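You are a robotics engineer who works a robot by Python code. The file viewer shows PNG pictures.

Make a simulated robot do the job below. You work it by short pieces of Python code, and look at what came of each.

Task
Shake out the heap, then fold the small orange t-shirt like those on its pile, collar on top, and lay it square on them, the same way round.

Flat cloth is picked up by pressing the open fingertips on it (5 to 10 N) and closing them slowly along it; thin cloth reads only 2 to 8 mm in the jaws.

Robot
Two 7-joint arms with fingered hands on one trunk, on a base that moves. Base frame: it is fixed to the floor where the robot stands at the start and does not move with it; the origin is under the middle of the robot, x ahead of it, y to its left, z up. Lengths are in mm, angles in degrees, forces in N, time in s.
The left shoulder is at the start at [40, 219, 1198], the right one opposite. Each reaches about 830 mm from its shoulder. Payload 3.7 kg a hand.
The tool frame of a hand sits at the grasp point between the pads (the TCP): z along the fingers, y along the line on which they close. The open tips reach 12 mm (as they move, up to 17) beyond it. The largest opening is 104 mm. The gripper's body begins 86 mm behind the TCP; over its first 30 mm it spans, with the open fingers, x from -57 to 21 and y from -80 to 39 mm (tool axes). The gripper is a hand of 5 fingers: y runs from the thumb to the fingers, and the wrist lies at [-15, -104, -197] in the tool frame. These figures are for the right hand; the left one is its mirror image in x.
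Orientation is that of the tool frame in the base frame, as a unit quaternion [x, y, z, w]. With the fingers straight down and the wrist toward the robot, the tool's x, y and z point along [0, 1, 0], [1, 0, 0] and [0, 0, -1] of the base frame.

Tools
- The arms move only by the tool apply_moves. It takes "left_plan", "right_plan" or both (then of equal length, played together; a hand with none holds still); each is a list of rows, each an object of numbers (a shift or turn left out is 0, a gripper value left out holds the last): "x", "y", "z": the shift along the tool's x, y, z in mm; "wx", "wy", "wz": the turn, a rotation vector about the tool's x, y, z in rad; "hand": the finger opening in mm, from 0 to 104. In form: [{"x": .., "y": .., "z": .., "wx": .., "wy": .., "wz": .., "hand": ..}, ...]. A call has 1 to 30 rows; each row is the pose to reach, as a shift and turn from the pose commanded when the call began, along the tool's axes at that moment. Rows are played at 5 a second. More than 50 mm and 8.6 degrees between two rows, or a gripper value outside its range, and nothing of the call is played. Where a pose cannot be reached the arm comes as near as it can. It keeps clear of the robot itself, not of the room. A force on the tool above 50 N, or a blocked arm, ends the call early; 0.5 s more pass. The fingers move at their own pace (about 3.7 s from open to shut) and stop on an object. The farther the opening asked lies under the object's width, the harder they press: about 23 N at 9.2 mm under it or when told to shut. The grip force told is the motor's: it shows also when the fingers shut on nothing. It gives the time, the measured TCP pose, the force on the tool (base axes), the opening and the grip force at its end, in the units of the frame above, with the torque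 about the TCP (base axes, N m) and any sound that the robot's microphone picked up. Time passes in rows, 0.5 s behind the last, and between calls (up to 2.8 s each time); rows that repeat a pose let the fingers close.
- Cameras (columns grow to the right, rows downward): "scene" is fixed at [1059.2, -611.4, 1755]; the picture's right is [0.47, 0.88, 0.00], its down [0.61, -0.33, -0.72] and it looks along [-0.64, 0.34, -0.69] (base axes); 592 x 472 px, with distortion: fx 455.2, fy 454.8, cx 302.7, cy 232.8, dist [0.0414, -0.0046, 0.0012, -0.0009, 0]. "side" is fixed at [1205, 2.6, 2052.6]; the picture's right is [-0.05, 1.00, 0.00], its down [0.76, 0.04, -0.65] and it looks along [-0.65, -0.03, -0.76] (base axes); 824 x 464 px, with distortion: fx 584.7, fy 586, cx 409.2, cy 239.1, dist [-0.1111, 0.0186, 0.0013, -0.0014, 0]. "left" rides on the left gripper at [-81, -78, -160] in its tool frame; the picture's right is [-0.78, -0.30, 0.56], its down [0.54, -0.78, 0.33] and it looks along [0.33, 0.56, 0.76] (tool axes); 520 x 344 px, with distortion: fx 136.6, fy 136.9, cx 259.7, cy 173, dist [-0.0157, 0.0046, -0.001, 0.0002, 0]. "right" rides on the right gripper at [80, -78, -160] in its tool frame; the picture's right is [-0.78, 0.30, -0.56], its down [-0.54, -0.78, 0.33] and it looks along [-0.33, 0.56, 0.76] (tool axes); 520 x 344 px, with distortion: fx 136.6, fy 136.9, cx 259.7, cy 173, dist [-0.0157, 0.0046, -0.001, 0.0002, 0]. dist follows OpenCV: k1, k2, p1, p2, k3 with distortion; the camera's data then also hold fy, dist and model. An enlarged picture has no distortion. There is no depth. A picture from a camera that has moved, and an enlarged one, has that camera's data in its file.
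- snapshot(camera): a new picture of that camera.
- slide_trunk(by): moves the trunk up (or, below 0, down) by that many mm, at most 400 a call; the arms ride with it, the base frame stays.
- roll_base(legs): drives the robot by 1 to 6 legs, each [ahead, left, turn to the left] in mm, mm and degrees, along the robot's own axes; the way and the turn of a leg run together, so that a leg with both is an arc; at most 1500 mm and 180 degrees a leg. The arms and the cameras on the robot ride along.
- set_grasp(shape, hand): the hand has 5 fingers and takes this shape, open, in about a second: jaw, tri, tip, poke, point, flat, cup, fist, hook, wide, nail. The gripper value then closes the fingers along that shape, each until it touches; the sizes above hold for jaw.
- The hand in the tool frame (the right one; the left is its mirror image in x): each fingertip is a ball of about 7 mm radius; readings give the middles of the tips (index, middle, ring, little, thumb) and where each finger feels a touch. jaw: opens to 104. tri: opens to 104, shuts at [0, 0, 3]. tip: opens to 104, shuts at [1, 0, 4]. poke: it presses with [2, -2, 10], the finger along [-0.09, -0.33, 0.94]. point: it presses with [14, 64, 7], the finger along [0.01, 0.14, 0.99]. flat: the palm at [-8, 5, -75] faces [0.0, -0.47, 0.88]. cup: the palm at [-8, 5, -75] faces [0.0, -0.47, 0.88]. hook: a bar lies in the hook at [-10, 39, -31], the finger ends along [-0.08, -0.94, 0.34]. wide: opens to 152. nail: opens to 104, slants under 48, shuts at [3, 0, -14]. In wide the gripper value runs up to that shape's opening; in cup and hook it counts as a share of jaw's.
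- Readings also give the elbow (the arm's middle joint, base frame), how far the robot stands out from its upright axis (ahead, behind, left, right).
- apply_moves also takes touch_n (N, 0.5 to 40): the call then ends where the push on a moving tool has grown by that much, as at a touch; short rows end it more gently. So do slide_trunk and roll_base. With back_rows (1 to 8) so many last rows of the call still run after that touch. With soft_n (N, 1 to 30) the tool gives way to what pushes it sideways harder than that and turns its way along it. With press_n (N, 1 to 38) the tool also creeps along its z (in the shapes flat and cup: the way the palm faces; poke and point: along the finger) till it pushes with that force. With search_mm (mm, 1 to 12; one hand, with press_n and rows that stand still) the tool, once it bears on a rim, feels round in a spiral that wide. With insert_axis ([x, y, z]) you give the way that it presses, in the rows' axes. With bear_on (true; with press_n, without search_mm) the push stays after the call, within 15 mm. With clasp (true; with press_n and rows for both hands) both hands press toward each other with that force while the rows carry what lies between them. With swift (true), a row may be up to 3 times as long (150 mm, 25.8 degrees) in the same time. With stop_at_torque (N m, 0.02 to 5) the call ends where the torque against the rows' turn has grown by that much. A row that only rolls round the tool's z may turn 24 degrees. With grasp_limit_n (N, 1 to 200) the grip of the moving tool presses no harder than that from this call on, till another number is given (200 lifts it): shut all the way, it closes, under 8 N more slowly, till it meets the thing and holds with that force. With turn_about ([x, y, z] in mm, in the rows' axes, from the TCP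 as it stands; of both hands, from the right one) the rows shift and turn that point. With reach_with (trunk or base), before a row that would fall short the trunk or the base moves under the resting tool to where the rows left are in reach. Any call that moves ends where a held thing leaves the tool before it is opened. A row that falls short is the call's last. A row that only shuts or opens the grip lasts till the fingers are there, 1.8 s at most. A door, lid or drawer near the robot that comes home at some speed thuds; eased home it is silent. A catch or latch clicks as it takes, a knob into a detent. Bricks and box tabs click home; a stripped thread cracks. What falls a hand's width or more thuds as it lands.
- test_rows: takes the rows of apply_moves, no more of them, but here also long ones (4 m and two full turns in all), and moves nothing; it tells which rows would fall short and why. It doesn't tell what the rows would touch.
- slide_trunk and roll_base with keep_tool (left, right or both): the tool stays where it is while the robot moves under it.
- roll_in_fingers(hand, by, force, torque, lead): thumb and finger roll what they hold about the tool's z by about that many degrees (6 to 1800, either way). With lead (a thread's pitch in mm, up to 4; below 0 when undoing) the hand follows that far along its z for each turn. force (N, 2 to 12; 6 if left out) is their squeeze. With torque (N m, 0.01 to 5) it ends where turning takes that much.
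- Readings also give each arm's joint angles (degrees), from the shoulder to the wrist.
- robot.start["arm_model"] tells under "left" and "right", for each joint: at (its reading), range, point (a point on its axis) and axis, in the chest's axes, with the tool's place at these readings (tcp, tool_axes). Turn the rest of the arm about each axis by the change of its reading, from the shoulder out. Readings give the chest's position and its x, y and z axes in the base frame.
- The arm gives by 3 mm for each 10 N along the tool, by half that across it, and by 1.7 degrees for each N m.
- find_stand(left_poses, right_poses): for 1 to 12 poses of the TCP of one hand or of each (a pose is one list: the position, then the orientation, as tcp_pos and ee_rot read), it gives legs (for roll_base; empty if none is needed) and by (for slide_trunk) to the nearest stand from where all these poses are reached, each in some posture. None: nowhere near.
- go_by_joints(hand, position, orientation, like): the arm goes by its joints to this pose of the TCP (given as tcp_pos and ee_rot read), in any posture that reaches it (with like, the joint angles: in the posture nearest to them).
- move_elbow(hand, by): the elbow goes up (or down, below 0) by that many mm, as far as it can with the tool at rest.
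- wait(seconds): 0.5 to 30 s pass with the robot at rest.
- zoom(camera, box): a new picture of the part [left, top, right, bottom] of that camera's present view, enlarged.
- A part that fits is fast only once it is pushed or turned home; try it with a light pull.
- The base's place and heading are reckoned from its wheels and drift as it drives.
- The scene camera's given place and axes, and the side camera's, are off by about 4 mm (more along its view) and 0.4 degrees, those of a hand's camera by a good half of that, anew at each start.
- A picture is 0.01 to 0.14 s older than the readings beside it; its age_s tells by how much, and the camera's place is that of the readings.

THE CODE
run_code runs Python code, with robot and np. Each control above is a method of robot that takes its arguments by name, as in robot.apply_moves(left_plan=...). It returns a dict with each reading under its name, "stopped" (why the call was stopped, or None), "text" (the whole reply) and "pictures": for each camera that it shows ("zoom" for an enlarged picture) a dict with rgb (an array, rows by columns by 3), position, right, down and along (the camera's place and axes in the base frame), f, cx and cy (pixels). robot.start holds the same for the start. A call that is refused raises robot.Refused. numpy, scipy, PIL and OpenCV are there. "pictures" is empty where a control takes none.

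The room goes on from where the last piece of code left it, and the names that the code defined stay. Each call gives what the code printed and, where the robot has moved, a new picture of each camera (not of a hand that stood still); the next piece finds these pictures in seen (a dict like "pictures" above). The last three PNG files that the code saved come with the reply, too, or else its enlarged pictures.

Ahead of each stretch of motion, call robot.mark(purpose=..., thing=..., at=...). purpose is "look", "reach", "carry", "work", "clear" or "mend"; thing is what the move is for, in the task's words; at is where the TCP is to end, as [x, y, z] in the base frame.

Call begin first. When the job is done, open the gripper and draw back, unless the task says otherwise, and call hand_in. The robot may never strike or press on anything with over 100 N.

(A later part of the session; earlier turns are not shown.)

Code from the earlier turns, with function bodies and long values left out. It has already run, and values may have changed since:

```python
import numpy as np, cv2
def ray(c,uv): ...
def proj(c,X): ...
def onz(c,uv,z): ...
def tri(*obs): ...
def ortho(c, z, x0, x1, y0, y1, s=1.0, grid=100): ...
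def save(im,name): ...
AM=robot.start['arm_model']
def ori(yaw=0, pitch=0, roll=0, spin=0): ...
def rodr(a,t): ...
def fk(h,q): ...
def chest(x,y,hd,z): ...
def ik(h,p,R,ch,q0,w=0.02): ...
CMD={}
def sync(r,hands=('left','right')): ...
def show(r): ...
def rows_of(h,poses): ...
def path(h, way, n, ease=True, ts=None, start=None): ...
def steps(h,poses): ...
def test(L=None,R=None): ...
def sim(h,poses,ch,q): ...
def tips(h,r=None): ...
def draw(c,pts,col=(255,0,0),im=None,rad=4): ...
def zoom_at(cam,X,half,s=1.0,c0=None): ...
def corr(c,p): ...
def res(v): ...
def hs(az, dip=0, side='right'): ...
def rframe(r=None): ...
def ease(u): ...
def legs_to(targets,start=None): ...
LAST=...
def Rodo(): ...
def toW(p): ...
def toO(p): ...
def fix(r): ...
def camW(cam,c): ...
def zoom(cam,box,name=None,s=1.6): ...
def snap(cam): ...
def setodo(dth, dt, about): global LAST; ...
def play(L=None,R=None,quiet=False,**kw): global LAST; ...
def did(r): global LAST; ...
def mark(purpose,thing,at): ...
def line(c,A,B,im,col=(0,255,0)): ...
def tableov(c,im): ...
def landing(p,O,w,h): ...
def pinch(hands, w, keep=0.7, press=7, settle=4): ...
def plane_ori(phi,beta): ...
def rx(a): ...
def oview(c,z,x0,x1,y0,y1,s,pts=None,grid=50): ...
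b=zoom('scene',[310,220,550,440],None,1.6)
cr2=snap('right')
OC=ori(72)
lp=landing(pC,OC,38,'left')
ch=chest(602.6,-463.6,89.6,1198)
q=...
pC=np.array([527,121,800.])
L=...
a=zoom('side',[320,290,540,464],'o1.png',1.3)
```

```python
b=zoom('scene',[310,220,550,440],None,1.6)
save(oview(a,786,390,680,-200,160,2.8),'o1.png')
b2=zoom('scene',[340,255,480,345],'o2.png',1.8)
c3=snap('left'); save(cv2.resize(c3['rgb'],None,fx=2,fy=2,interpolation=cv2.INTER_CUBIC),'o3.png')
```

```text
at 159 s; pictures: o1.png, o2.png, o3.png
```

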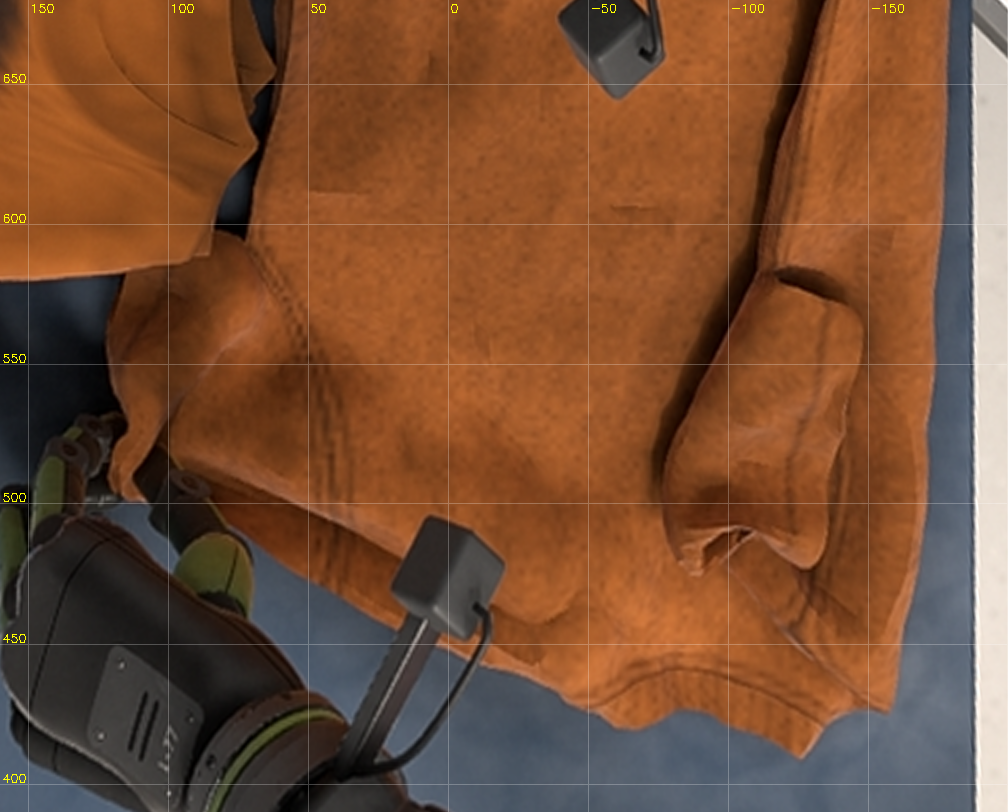

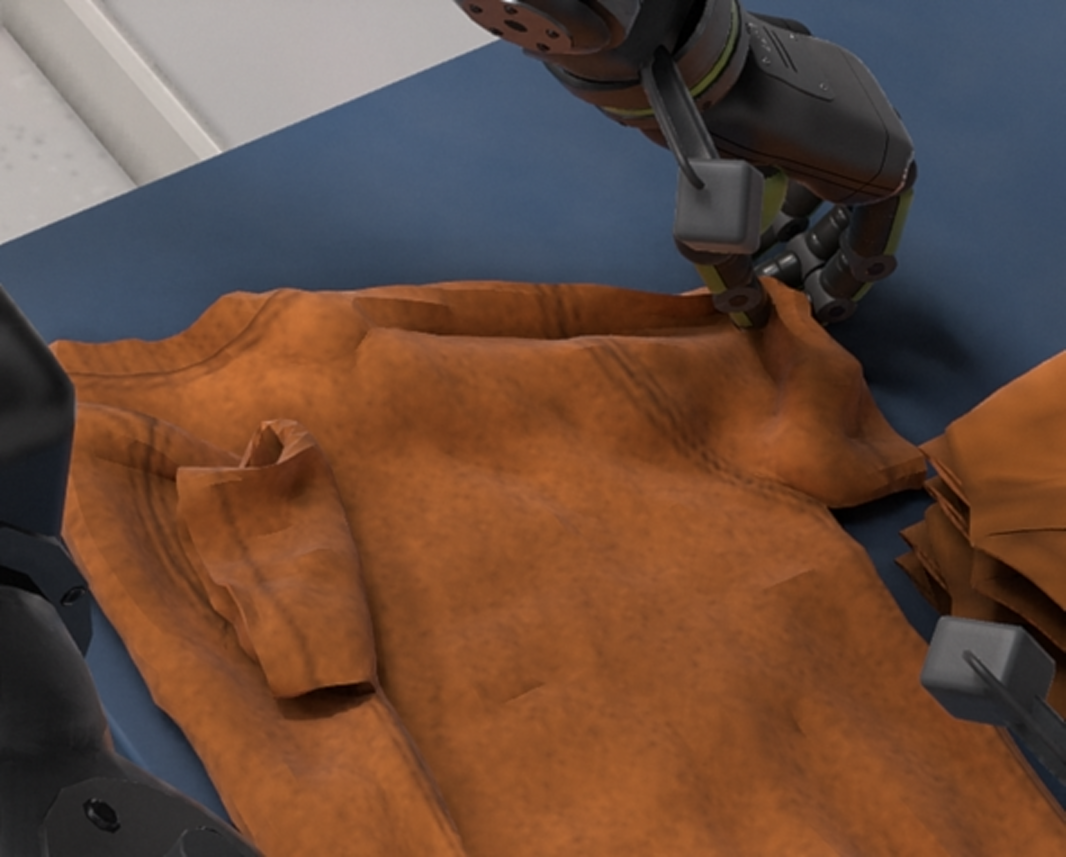

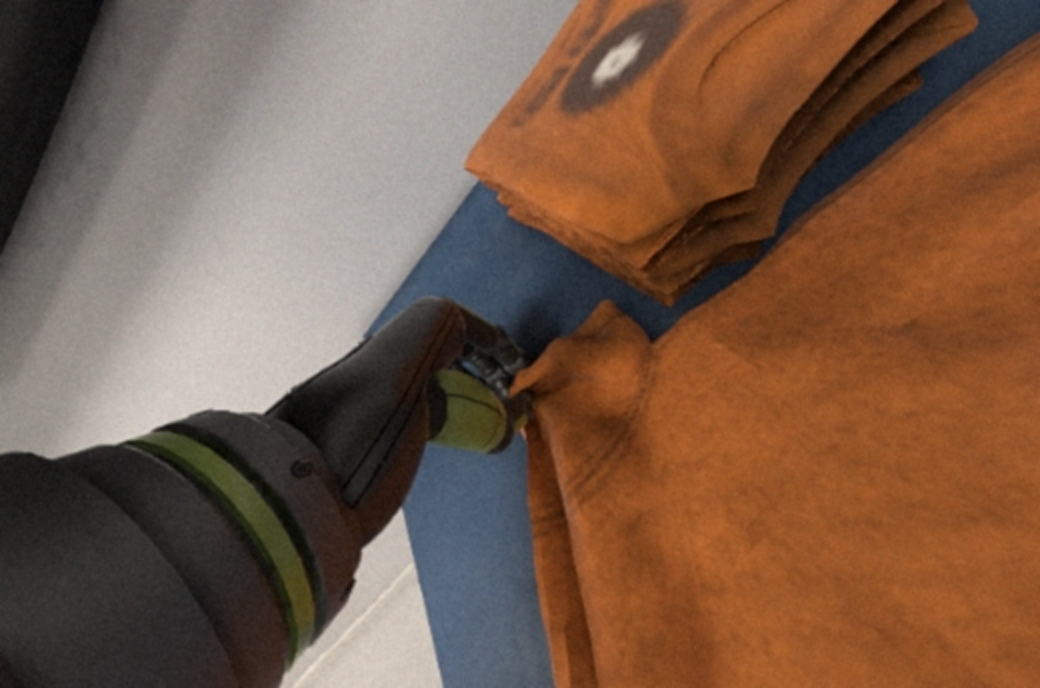

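```python
pl,Ol=CMD['left']; pr,Or=CMD['right']
n=18; u=np.arange(1,n+1)/n; u=0.45*u+0.55*(3*u**2-2*u**3)
L=[];R=[]
yLe,zLe=-90,828; yRe,zRe=-16,804
for t in u:
    th=np.pi*t; s=(1-np.cos(th))/2
    L.append((np.array([pl[0]-10*min(1,t*2.5),pl[1]+(yLe-pl[1])*s,pl[2]+(zLe-pl[2])*s+78*np.sin(th)]),ori(72+26*t,8*t),0))
    R.append((np.array([pr[0]+1*t,pr[1]+(yRe-pr[1])*s,pr[2]+(zRe-pr[2])*s+27*np.sin(th)]),ori(90),0))
print(steps('left',L),steps('right',R))
mark('work','small orange t-shirt (fold far side in)',L[-1][0])
r=play(L=L,R=R)
a=zoom('side',[320,290,540,464],'o1.png',1.3)
b=zoom('scene',[310,220,550,440],'o2.png',1.6)
c=zoom('right',[140,90,380,270],'o3.png',2)
```

```text
(np.float64(23.1), np.float64(1.9)) (np.float64(6.6), np.float64(0.3))
t 163.6 stopped None base [602.6, -463.6, 89.6] chest z 1197.2 out [490.0, 320.0, 440.0, 540.0]
  left [512.5, -92.1, 825.3] F [0.0, -0.3, 0.3] w 4.2 g 23.4 q [42.4, 33.9, -86.1, 128.3, 0.4, -100.4, 92.4] elb [222.0, -230.0, 996.0]
  right [826.1, -16.1, 800.6] F [0.1, 0.1, 0.4] w 0.0 g 22.6 q [53.5, 57.4, -86.6, 115.8, 22.0, -60.6, 76.6] elb [1077.0, -271.0, 1087.0]
   ["left joints allow a turn about the tool's z of: [100.0, -20.0]", "right joints allow a turn about the tool's z of: [110.0, -40.0]"]
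at 164 s; pictures: scene, right, left, side, o1.png, o2.png, o3.png
```

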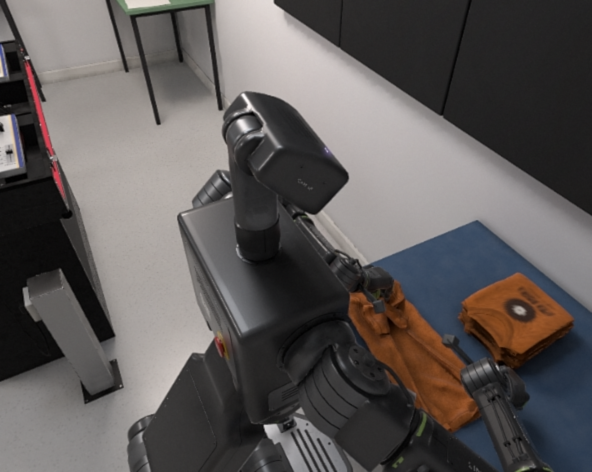

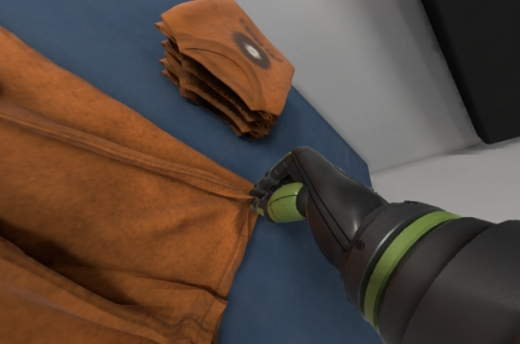

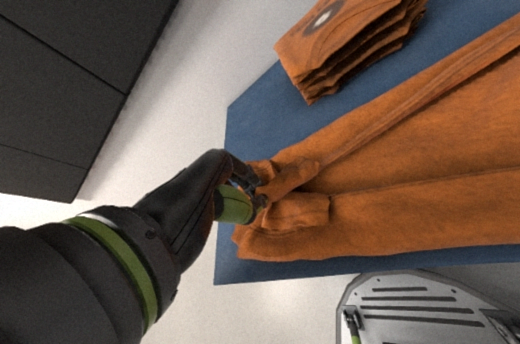

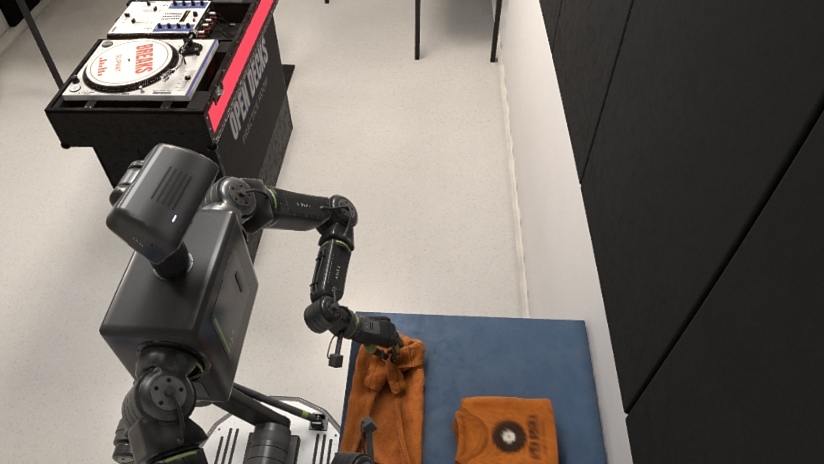

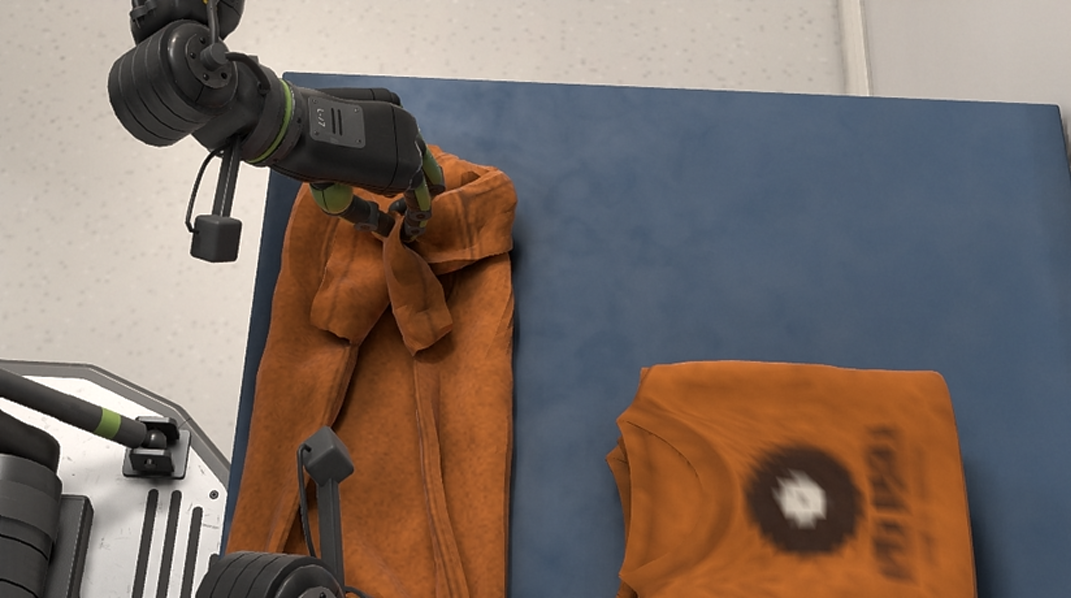

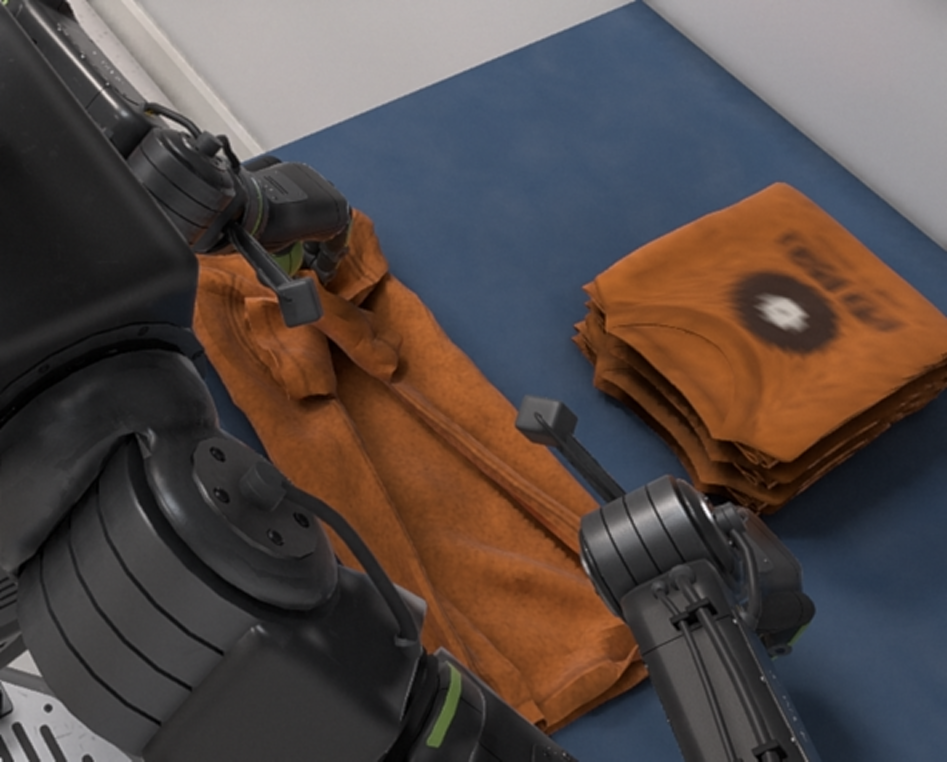

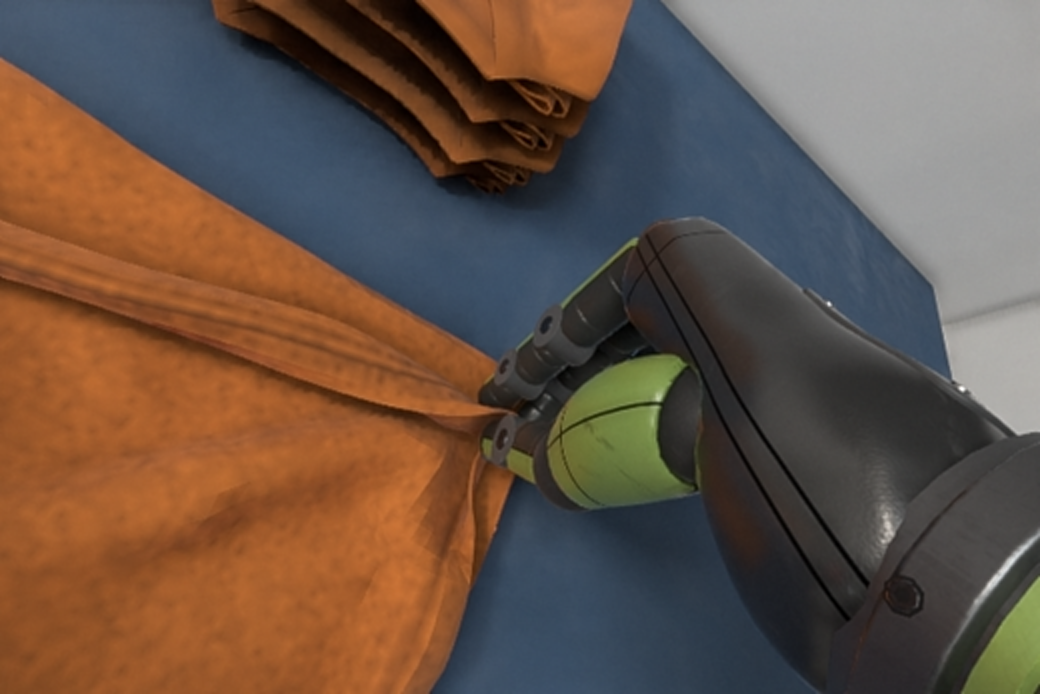

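```python
save(oview(a,788,390,760,-220,60,2.6),'o1.png')
cr2=snap('right'); cl2=snap('left')
save(np.hstack([oview(cr2,788,560,880,-230,60,2.0),oview(b,788,560,880,-230,60,2.0)]),'o2.png')
save(cv2.resize(cr2['rgb'],None,fx=2,fy=2,interpolation=cv2.INTER_CUBIC),'o3.png')
```

```text
at 164 s; pictures: o1.png, o2.png, o3.png
```

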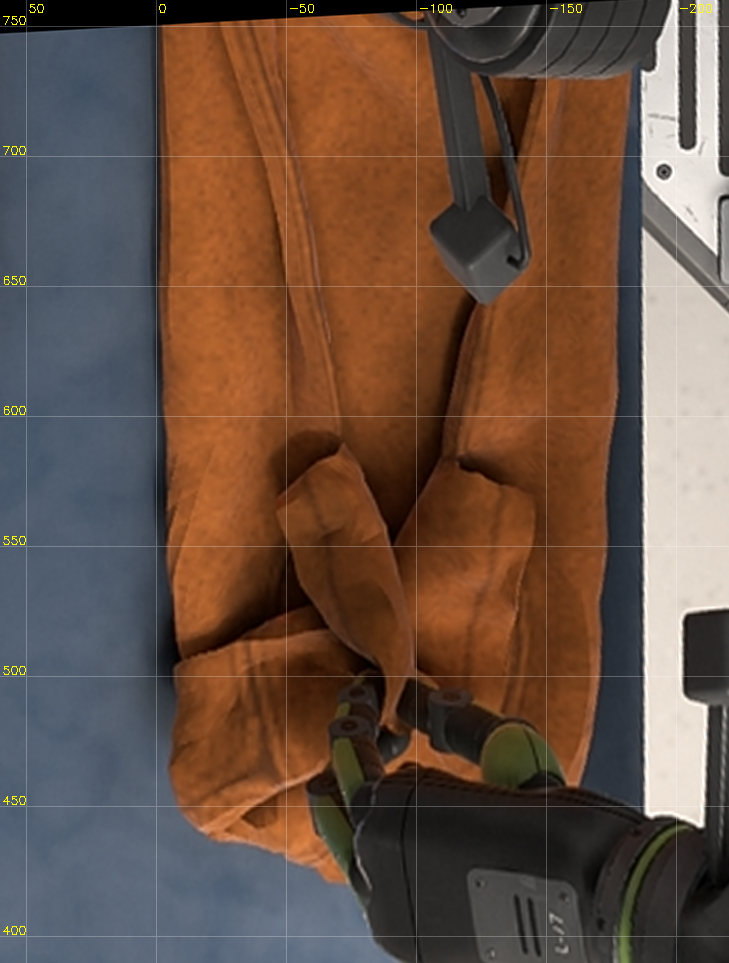

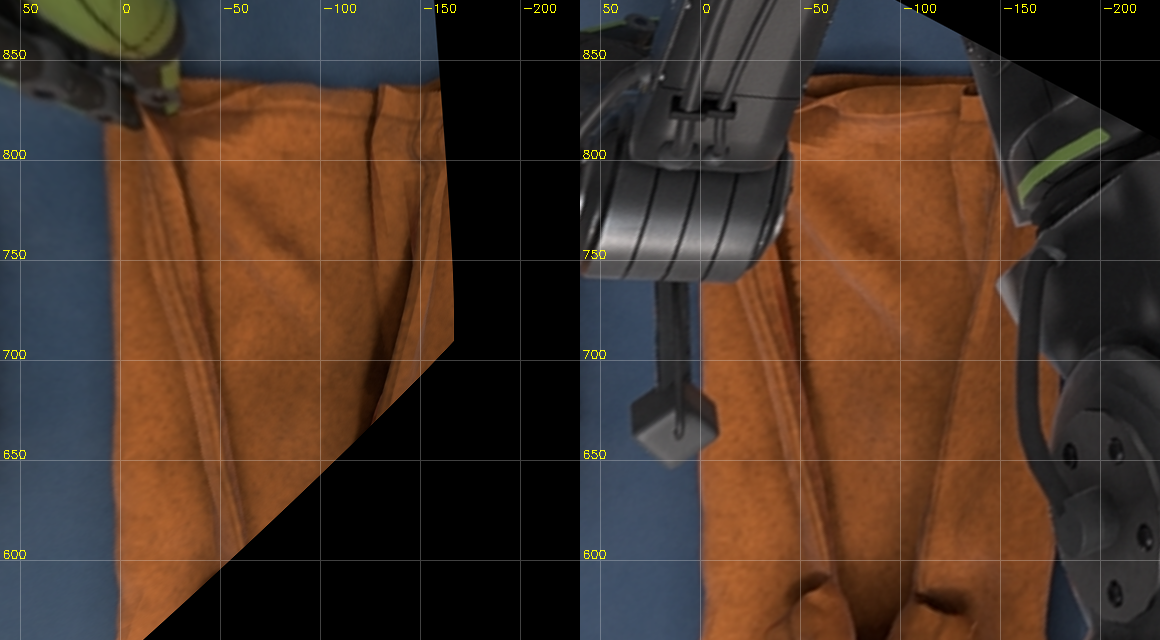

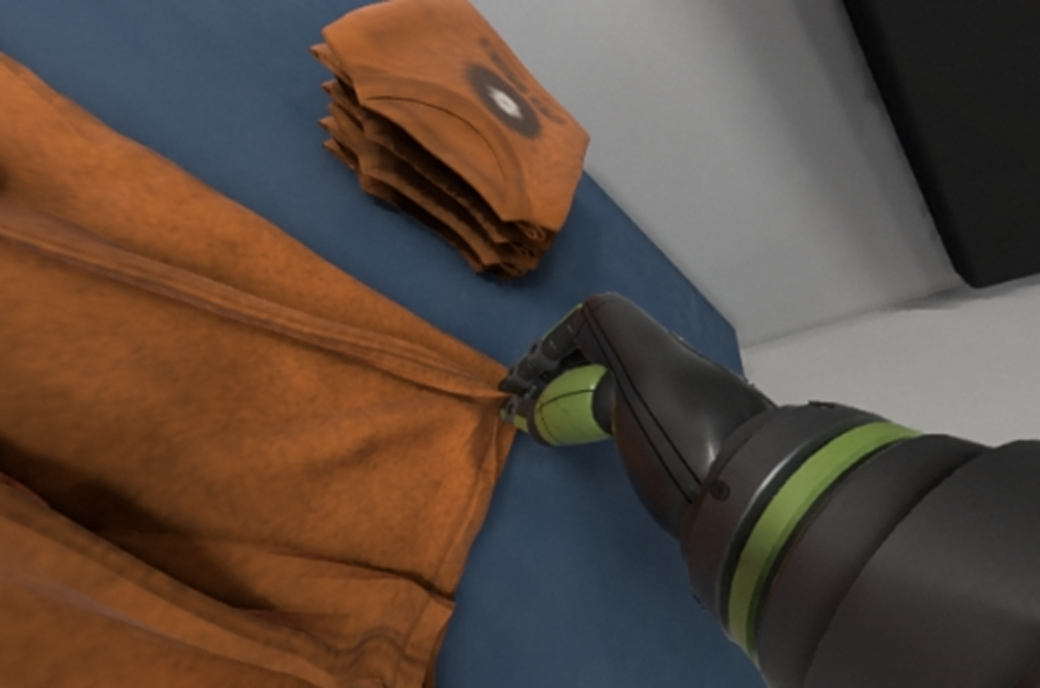

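```python
sync(LAST)
pl,Ol=CMD['left']; pr,Or=CMD['right']; print(pl,pr)
mark('clear','small orange t-shirt (let go of far side flap)',[505,-105,875])
V=lambda *a: np.array(a,float)
L=[(pl+V(-1,5,0),Ol,0),(pl+V(-2,11,-2),Ol,0),(pl+V(-3,16,-4),Ol,0),
   (pl+V(-3,14,-4),Ol,10),(pl+V(-3,11,-4),Ol,18),(pl+V(-3,8,-3),Ol,26),(pl+V(-3,4,-1),Ol,32),(pl+V(-3,-1,3),Ol,36),
   (pl+V(-4,-6,10),Ol,40),(pl+V(-6,-10,21),Ol,44),(pl+V(-8,-12,34),Ol,44),(pl+V(-10,-13,46),Ol,44),(pl+V(-11,-13,52),Ol,44)]
R=[(pr+V(0,-2,0),Or,0),(pr+V(0,-5,0),Or,8),(pr+V(0,-9,0),Or,14),(pr+V(0,-13,0),Or,20),(pr+V(0,-19,0),Or,26),(pr+V(0,-27,0),Or,30),
   (pr+V(0,-36,0),Or,32),(pr+V(0,-45,1),Or,34),(pr+V(0,-53,5),Or,38),(pr+V(0,-59,16),Or,44),(pr+V(0,-62,34),Or,44),(pr+V(0,-63,54),Or,44),(pr+V(0,-63,68),Or,44)]
r=play(L=L,R=R)
a=zoom('side',[320,290,540,464],'o1.png',1.3)
b=zoom('scene',[310,220,550,440],'o2.png',1.6)
c=zoom('right',[100,90,380,300],'o3.png',2)
```

```text
[512.5 -92.1 825.3] [826.1 -16.1 800.6]
t 166.7 stopped None base [602.6, -463.6, 89.6] chest z 1196.4 out [450.0, 320.0, 450.0, 570.0]
  left [501.3, -105.7, 877.0] F [0.1, -0.3, -0.3] w 42.6 g 0.1 q [46.2, 35.3, -83.1, 137.7, 6.0, -108.8, 91.1] elb [216.0, -219.0, 1012.0]
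  right [826.4, -79.9, 868.4] F [0.0, 0.1, -0.2] w 43.2 g 0.1 q [56.2, 66.9, -84.8, 135.4, 25.1, -71.0, 78.9] elb [1105.0, -304.0, 1119.0]
   ["left joints allow a turn about the tool's z of: [300.0, -10.0]", "right joints allow a turn about the tool's z of: [90.0, -240.0]"]
at 167 s; pictures: scene, right, left, side, o1.png, o2.png, o3.png
```

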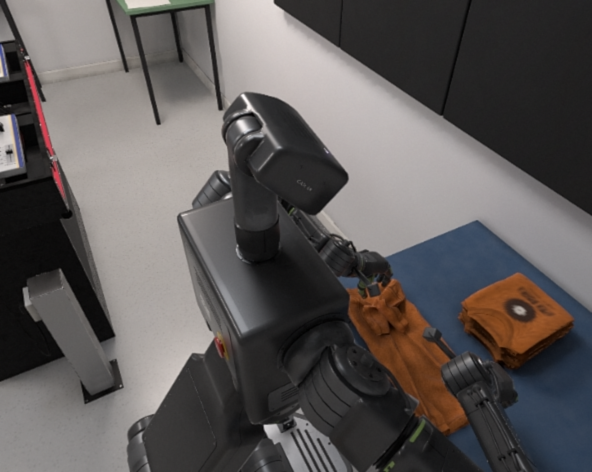

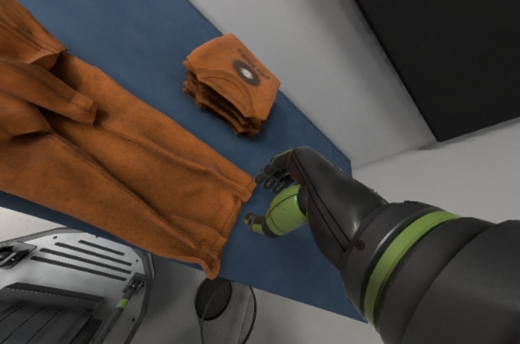

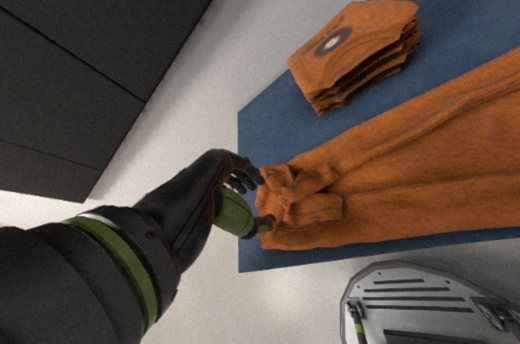

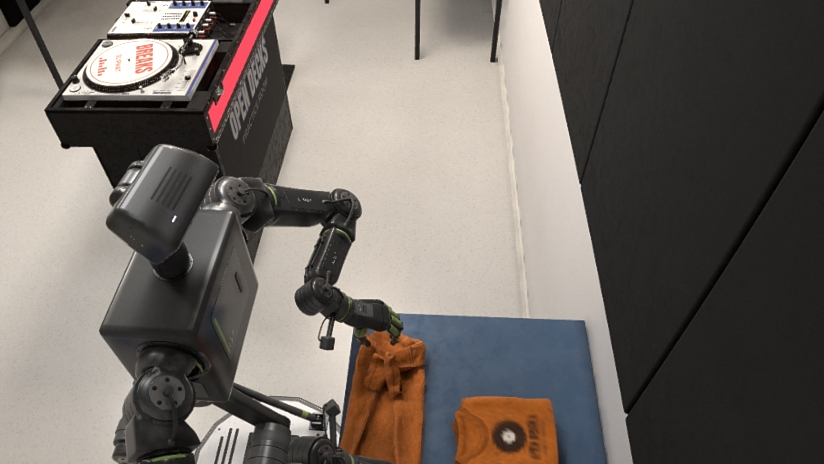

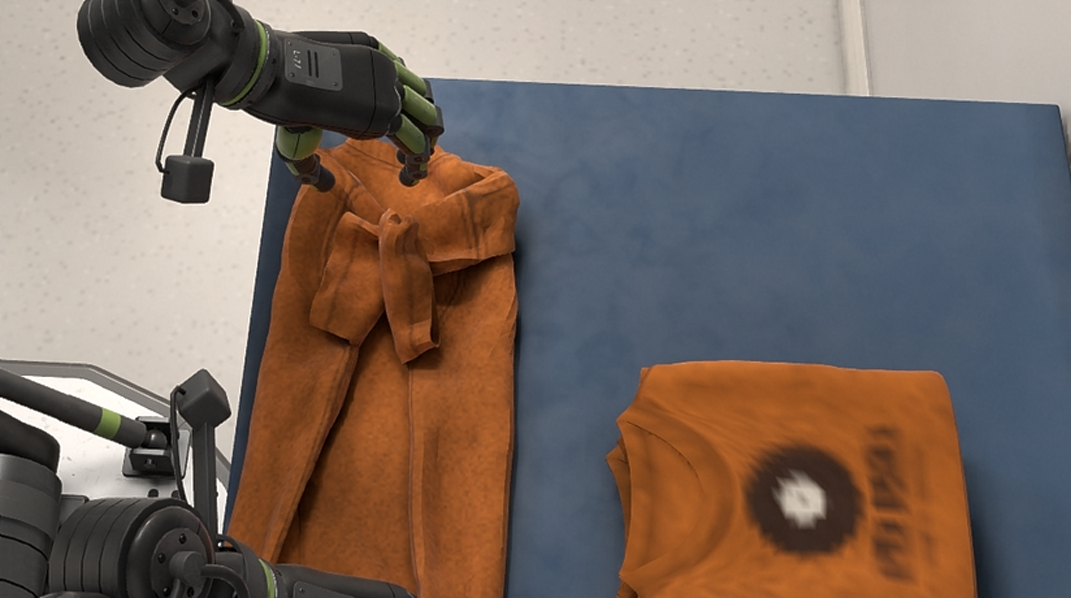

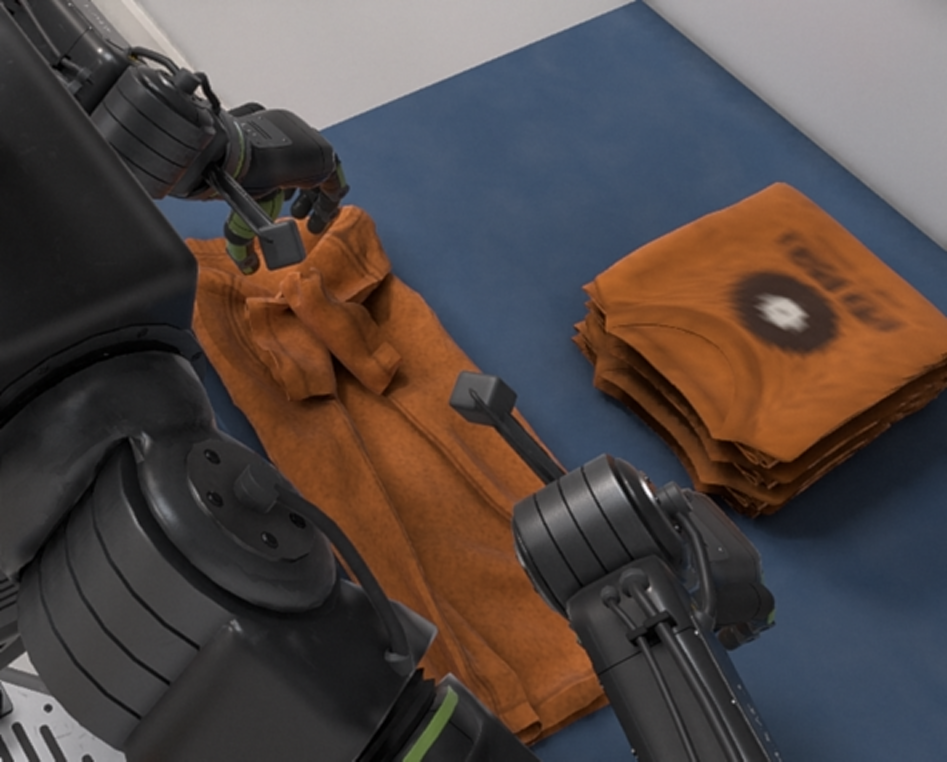

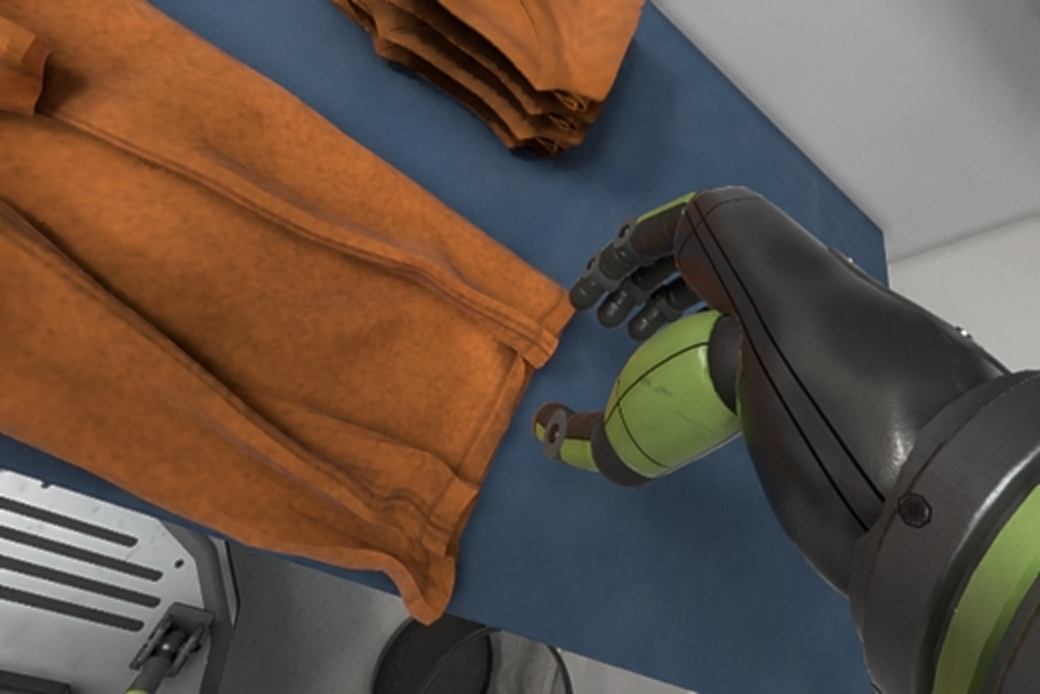

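```python
cr2=zoom('right',[60,110,300,310],None,2); cl2=zoom('left',[220,130,460,290],None,2)
save(oview(cr2,788,640,880,-240,40,3.4),'o1.png')
c=zoom('right',[170,215,260,295],'o2.png',2)
save(np.hstack([oview(a,790,390,640,-200,30,2.6),oview(cl2,790,390,640,-200,30,2.6)]),'o3.png')
```

```text
at 167 s; pictures: o1.png, o2.png, o3.png
```

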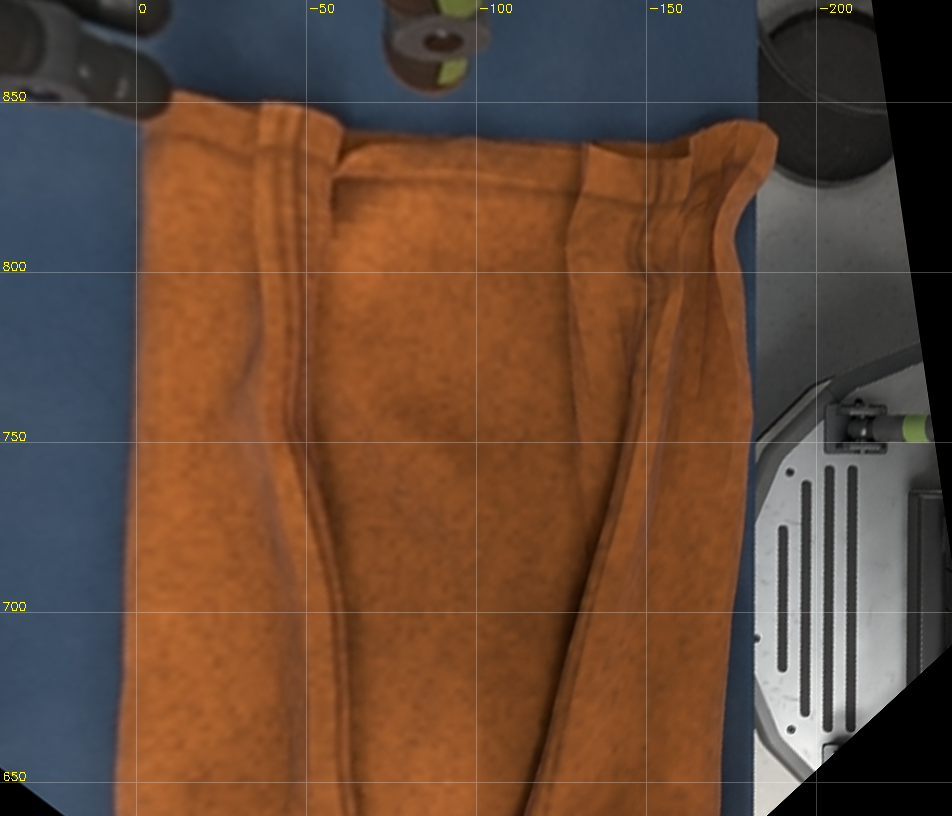

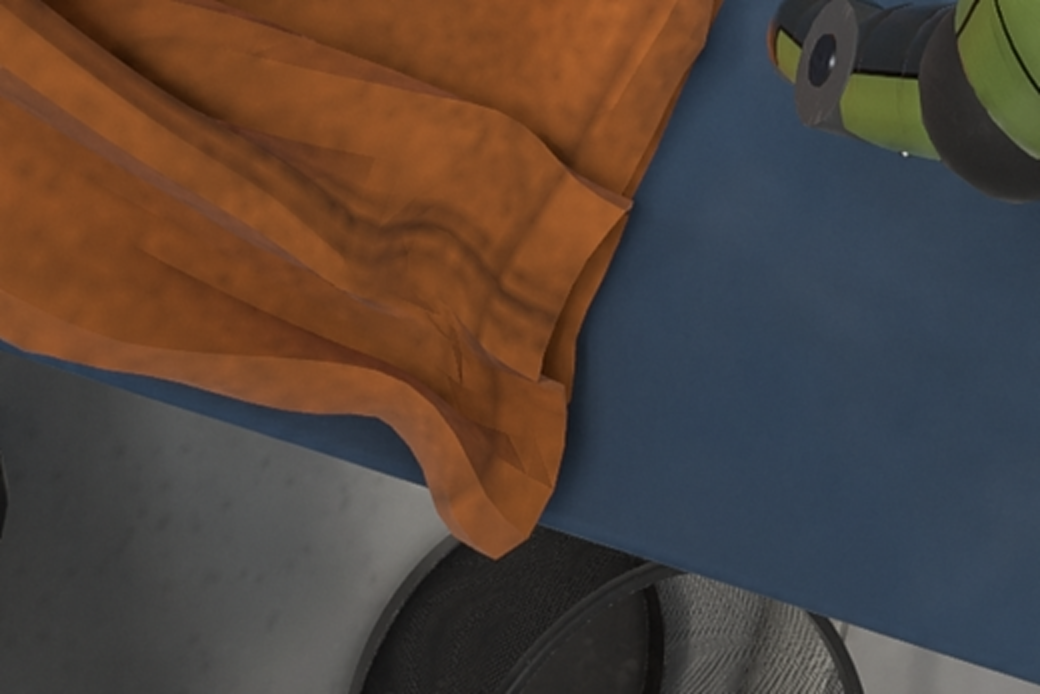

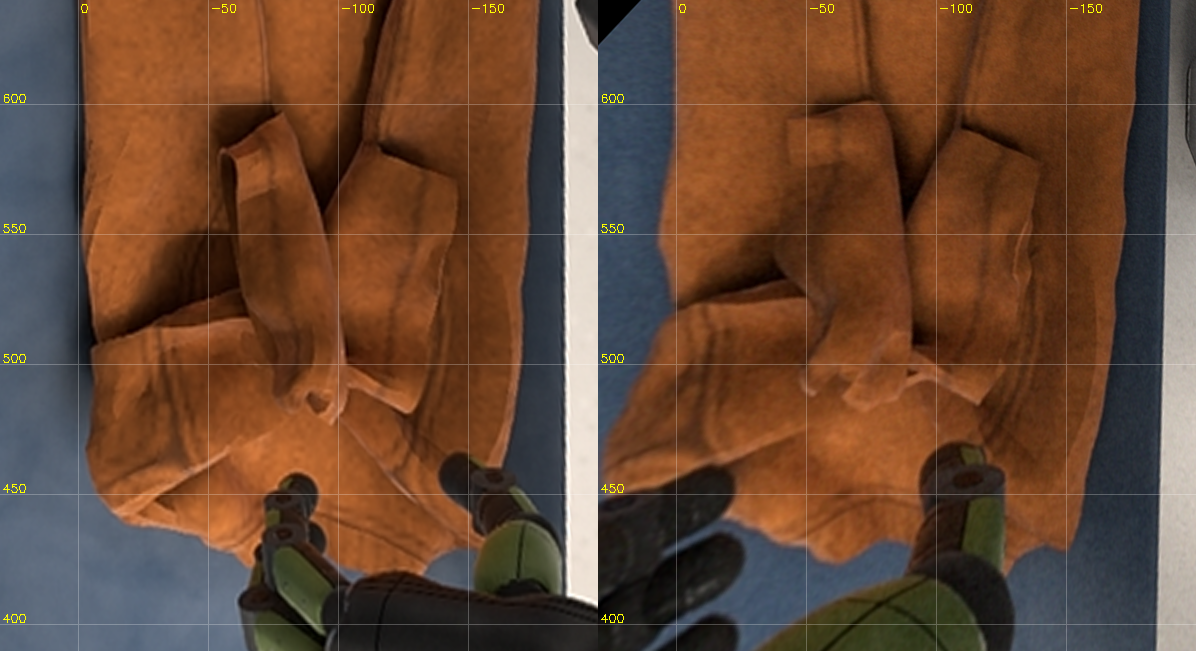

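```python
print(LAST['chest'] if 'chest' in LAST else [k for k in LAST])
def segd(a0,a1,b0,b1):
    t=np.linspace(0,1,15)[:,None]; A=a0+(a1-a0)*t; B=b0+(b1-b0)*t
    return np.min(np.linalg.norm(A[:,None]-B[None],axis=-1))
def chain(h,pts,p,O):
    s=1 if h=='right' else -1
    cam=np.array(p)+O.apply([80*s,-78,-160]); palm=np.array(p)+O.apply([-17*s,-10,-90]); tp=np.array(p)+O.apply([-17*s,0,-10])
    return [(pts[1],pts[3]),(pts[3],pts[5]),(pts[5],palm),(palm,tp),(pts[5],cam)]
def sim2(seq,ch,qL,qR,pr=True):
    out=[]
    for (pL,OL,pR,OR) in seq:
        qL,eL,PL=ik('left',pL,OL,ch,qL); qR,eR,PR=ik('right',pR,OR,ch,qR)
        A=chain('left',PL,pL,OL);B=chain('right',PR,pR,OR)
        D=np.array([[segd(*x,*y) for y in B] for x in A]); i,j=np.unravel_index(D.argmin(),D.shape)
        if pr: print(np.round(pL).astype(int),qL.round(0).astype(int),round(eL),'el',PL[3].round(0).astype(int),'|',qR.round(0).astype(int),round(eR),'el',PR[3].round(0).astype(int),'d',round(D.min()),(i,j),'arm',round(D[:3,:3].min()))
    return qL,qR
qL0=np.array(LAST['left_joint angles']); qR0=np.array(LAST['right_joint angles'])
def foldseq(pe=25,yl=(12,0),yr=(165,180)):
    seq=[]
    for dx,h,t in [(0,0,0),(53,55,.14),(123,112,.33),(203,140,.53),(273,118,.72),(333,70,.88),(381,30,1)]:
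        seq.append((V(447+dx,-146,790+h),ori(yl[0]+(yl[1]-yl[0])*t,-pe*t),V(457+dx*0.95,-30,790+h),ori(yr[0]+(yr[1]-yr[0])*t,pe*t)))
    return seq
pre=[(V(480,-120,877),ori(60,0),V(700,-60,890),ori(115)),(V(450,-140,860),ori(30,0),V(560,-40,890),ori(145))]
for bx,by,hd in [(602.6,-463.6,89.6),(640,-540,90)]:
    print(bx,by); sim2(pre+foldseq(),chest(bx,by,hd,1197),qL0,qR0)
```

```text
['stopped', 'text', 'time', 'left_tcp_pos', 'left_ee_rot', 'left_force', 'left_wrist_torque', 'left_grip_width', 'left_gripper_force', 'left_shape', 'left_fingertips', 'left_joint angles', 'left_elbow', 'right_tcp_pos', 'right_ee_rot', 'right_force', 'right_wrist_torque', 'right_grip_width', 'right_gripper_force', 'right_shape', 'right_fingertips', 'right_joint angles', 'right_elbow', "left joints allow a turn about the tool's z of", "right joints allow a turn about the tool's z of", 'trunk travel left (down, up)', 'robot x, y, heading', 'stands out', 'chest position', 'chest axes', 'pictures', 'raw']
602.6 -463.6
[ 480 -120  877] [ 54  57 -82 138  30 -67  57] 0 el [ 129 -269 1088] | [ 65  47 -86 127  36 -68  61] 0 el [1042 -220 1102] d 163 (np.int64(4), np.int64(4)) arm 266
[ 450 -140  860] [ 58  68 -87 132  56 -42  10] 0 el [  97 -308 1126] | [ 70  25 -88 107  52 -56  32] 0 el [ 941 -150 1100] d 165 (np.int64(3), np.int64(3)) arm 178
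[ 447 -146  790] [ 55  63 -93 119  75 -34 -26] 0 el [ 111 -292 1103] | [ 62   5 -91  74  67 -43  -4] 0 el [ 829 -147 1050] d 105 (np.int64(2), np.int64(4)) arm 121
[ 500 -146  845] [ 61  55 -90 125  68 -48  -9] 0 el [ 137 -249 1103] | [ 66  17 -88  89  71 -44  -6] 0 el [ 896 -146 1072] d 105 (np.int64(2), np.int64(4)) arm 118
[ 570 -146  902] [ 71  39 -87 125  70 -62   5] 0 el [ 202 -178 1113] | [ 68  31 -83 100  83 -45 -17] 0 el [ 970 -167 1093] d 105 (np.int64(2), np.int64(4)) arm 115
[ 650 -146  930] [ 77  19 -87 115  73 -71  12] 0 el [ 299 -126 1129] | [ 64  44 -74 104  99 -48 -37] 0 el [1031 -211 1097] d 104 (np.int64(2), np.int64(4)) arm 114
[ 720 -146  908] [ 76   3 -90 100  73 -73  11] 0 el [ 388 -116 1124] | [ 54  52 -67  99 114 -52 -61] 0 el [1062 -255 1082] d 105 (np.int64(2), np.int64(4)) arm 114
[ 780 -146  860] [ 73 -11 -94  81  72 -72   5] 0 el [ 464 -132 1105] | [ 45  54 -61  88 125 -59 -82] 0 el [1068 -280 1062] d 105 (np.int64(2), np.int64(4)) arm 115
[ 828 -146  820] [ 62 -22 -90  63  64 -75  -5] 3 el [ 523 -172 1065] | [ 41  52 -58  74 131 -67 -97] 0 el [1062 -286 1046] d 105 (np.int64(2), np.int64(4)) arm 117
640 -540
[ 480 -120  877] [ 56  58 -76 124  43 -57  42] 0 el [ 161 -348 1099] | [ 68  36 -85 110  42 -65  55] 0 el [1031 -254 1101] d 163 (np.int64(4), np.int64(4)) arm 266
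[ 450 -140  860] [ 54  65 -75 116  77 -44 -13] 0 el [ 142 -376 1113] | [ 71  15 -84  85  61 -53  18] 0 el [ 922 -208 1098] d 165 (np.int64(3), np.int64(3)) arm 178
[ 447 -146  790] [ 48  58 -75 102  92 -45 -49] 0 el [ 160 -365 1079] | [ 61 -12 -78  40  77 -46 -33] 0 el [ 775 -233 1052] d 105 (np.int64(2), np.int64(4)) arm 121
[ 500 -146  845] [ 56  53 -75 109  83 -54 -31] 0 el [ 179 -329 1086] | [ 63   3 -76  62  78 -51 -27] 0 el [ 857 -218 1057] d 105 (np.int64(2), np.int64(4)) arm 118
[ 570 -146  902] [ 66  40 -76 111  79 -66 -15] 0 el [ 230 -270 1098] | [ 63  17 -70  77  85 -55 -32] 0 el [ 933 -223 1067] d 105 (np.int64(2), np.int64(4)) arm 115
[ 650 -146  930] [ 72  24 -79 104  78 -74  -7] 0 el [ 312 -217 1112] | [ 61  29 -63  83  96 -59 -44] 0 el [ 995 -248 1066] d 104 (np.int64(2), np.int64(4)) arm 114
[ 720 -146  908] [ 73   8 -83  91  76 -76  -6] 0 el [ 395 -199 1110] | [ 54  35 -56  79 106 -63 -62] 0 el [1027 -279 1049] d 105 (np.int64(2), np.int64(4)) arm 114
[ 780 -146  860] [ 71  -6 -87  73  73 -74 -10] 0 el [ 473 -207 1095] | [ 48  36 -51  68 114 -69 -80] 0 el [1035 -299 1030] d 105 (np.int64(2), np.int64(4)) arm 115
[ 828 -146  820] [ 67 -19 -90  52  72 -72 -18] 0 el [ 545 -233 1086] | [ 46  35 -48  54 118 -77 -95] 0 el [1027 -299 1021] d 105 (np.int64(2), np.int64(4)) arm 117
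at 167 s; pictures: none, as the robot has not moved
```

```python
OL0=ori(10); OR0=ori(165)
pL0=V(444,-145,803); pR0=V(453,-27,803)
lp=landing(pL0,OL0,40,'left'); rp=landing(pR0,OR0,40,'right'); print(lp.round(0),rp.round(0))
save(np.hstack([oview(a,790,390,560,-200,30,2.4,np.r_[lp,rp]),oview(cl2,790,390,560,-200,30,2.4,np.r_[lp,rp])]),'o1.png')
L=path('left',[([470,-130,885],ori(50,3),40),([445,-145,862],OL0,40),([444,-145,842],OL0,40)],20,ts=[0.42,0.84,1])
R=path('right',[([660,-55,900],ori(122),40),([462,-28,872],ori(163),40),([453,-27,846],OR0,40)],20,ts=[0.42,0.86,1])
test(L=L,R=R)
ch=chest(602.6,-463.6,89.6,1197)
sim2([(L[i][0],L[i][1],R[i][0],R[i][1]) for i in range(1,20,3)],ch,qL0,qR0)
```

```text
[[ 472. -146.  799.]
 [ 469. -129.  799.]
 [ 466. -114.  803.]
 [ 417. -150.  800.]] [[425. -26. 799.]
 [430.  -9. 799.]
 [434.   6. 803.]
 [479. -34. 800.]]
steps L (np.float64(6.4), np.float64(7.0))
steps R (np.float64(35.9), np.float64(5.9))
every row is in reach
left fingertips at the last pose, as now bent (base frame): [[495.0, -161.0, 837.0], [493.0, -144.0, 837.0], [491.0, -127.0, 841.0], [489.0, -112.0, 854.0], [437.0, -164.0, 838.0]]
right fingertips at the last pose, as now bent (base frame): [[447.0, -39.0, 842.0], [452.0, -23.0, 842.0], [456.0, -6.0, 846.0], [459.0, 8.0, 858.0], [505.0, -49.0, 843.0]]
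[ 497 -109  880] [  48   40  -83  139    9 -100   86] 0 el [ 194 -233 1029] | [ 58  63 -85 134  28 -71  75] 0 el [1095 -290 1115] d 156 (np.int64(4), np.int64(4)) arm 343
[ 486 -118  884] [ 50  51 -83 142  15 -83  75] 0 el [ 150 -257 1063] | [ 62  55 -85 132  33 -71  68] 0 el [1071 -253 1108] d 165 (np.int64(4), np.int64(4)) arm 309
[ 473 -128  885] [ 55  62 -85 141  28 -59  54] 0 el [ 112 -287 1105] | [ 66  44 -86 126  39 -69  58] 0 el [1029 -207 1103] d 177 (np.int64(4), np.int64(4)) arm 259
[ 459 -137  881] [ 61  68 -89 136  48 -44  24] 0 el [  97 -305 1132] | [ 69  29 -87 113  46 -62  44] 0 el [ 960 -160 1099] d 171 (np.int64(2), np.int64(4)) arm 190
[ 448 -144  870] [ 63  69 -90 130  73 -40 -11] 0 el [  95 -305 1139] | [ 71  13 -89  94  57 -54  23] 0 el [ 877 -133 1095] d 125 (np.int64(2), np.int64(4)) arm 135
[ 444 -145  856] [ 63  67 -91 126  83 -41 -27] 0 el [  99 -297 1134] | [ 69   7 -88  83  68 -50   3] 0 el [ 842 -131 1087] d 113 (np.int64(2), np.int64(4)) arm 123
[ 444 -145  842] [ 62  67 -92 124  82 -40 -28] 0 el [ 101 -296 1129] | [ 68   5 -89  80  69 -48   0] 0 el [ 833 -134 1077] d 107 (np.int64(2), np.int64(4)) arm 122
at 167 s; pictures: scene, side, o1.png
```

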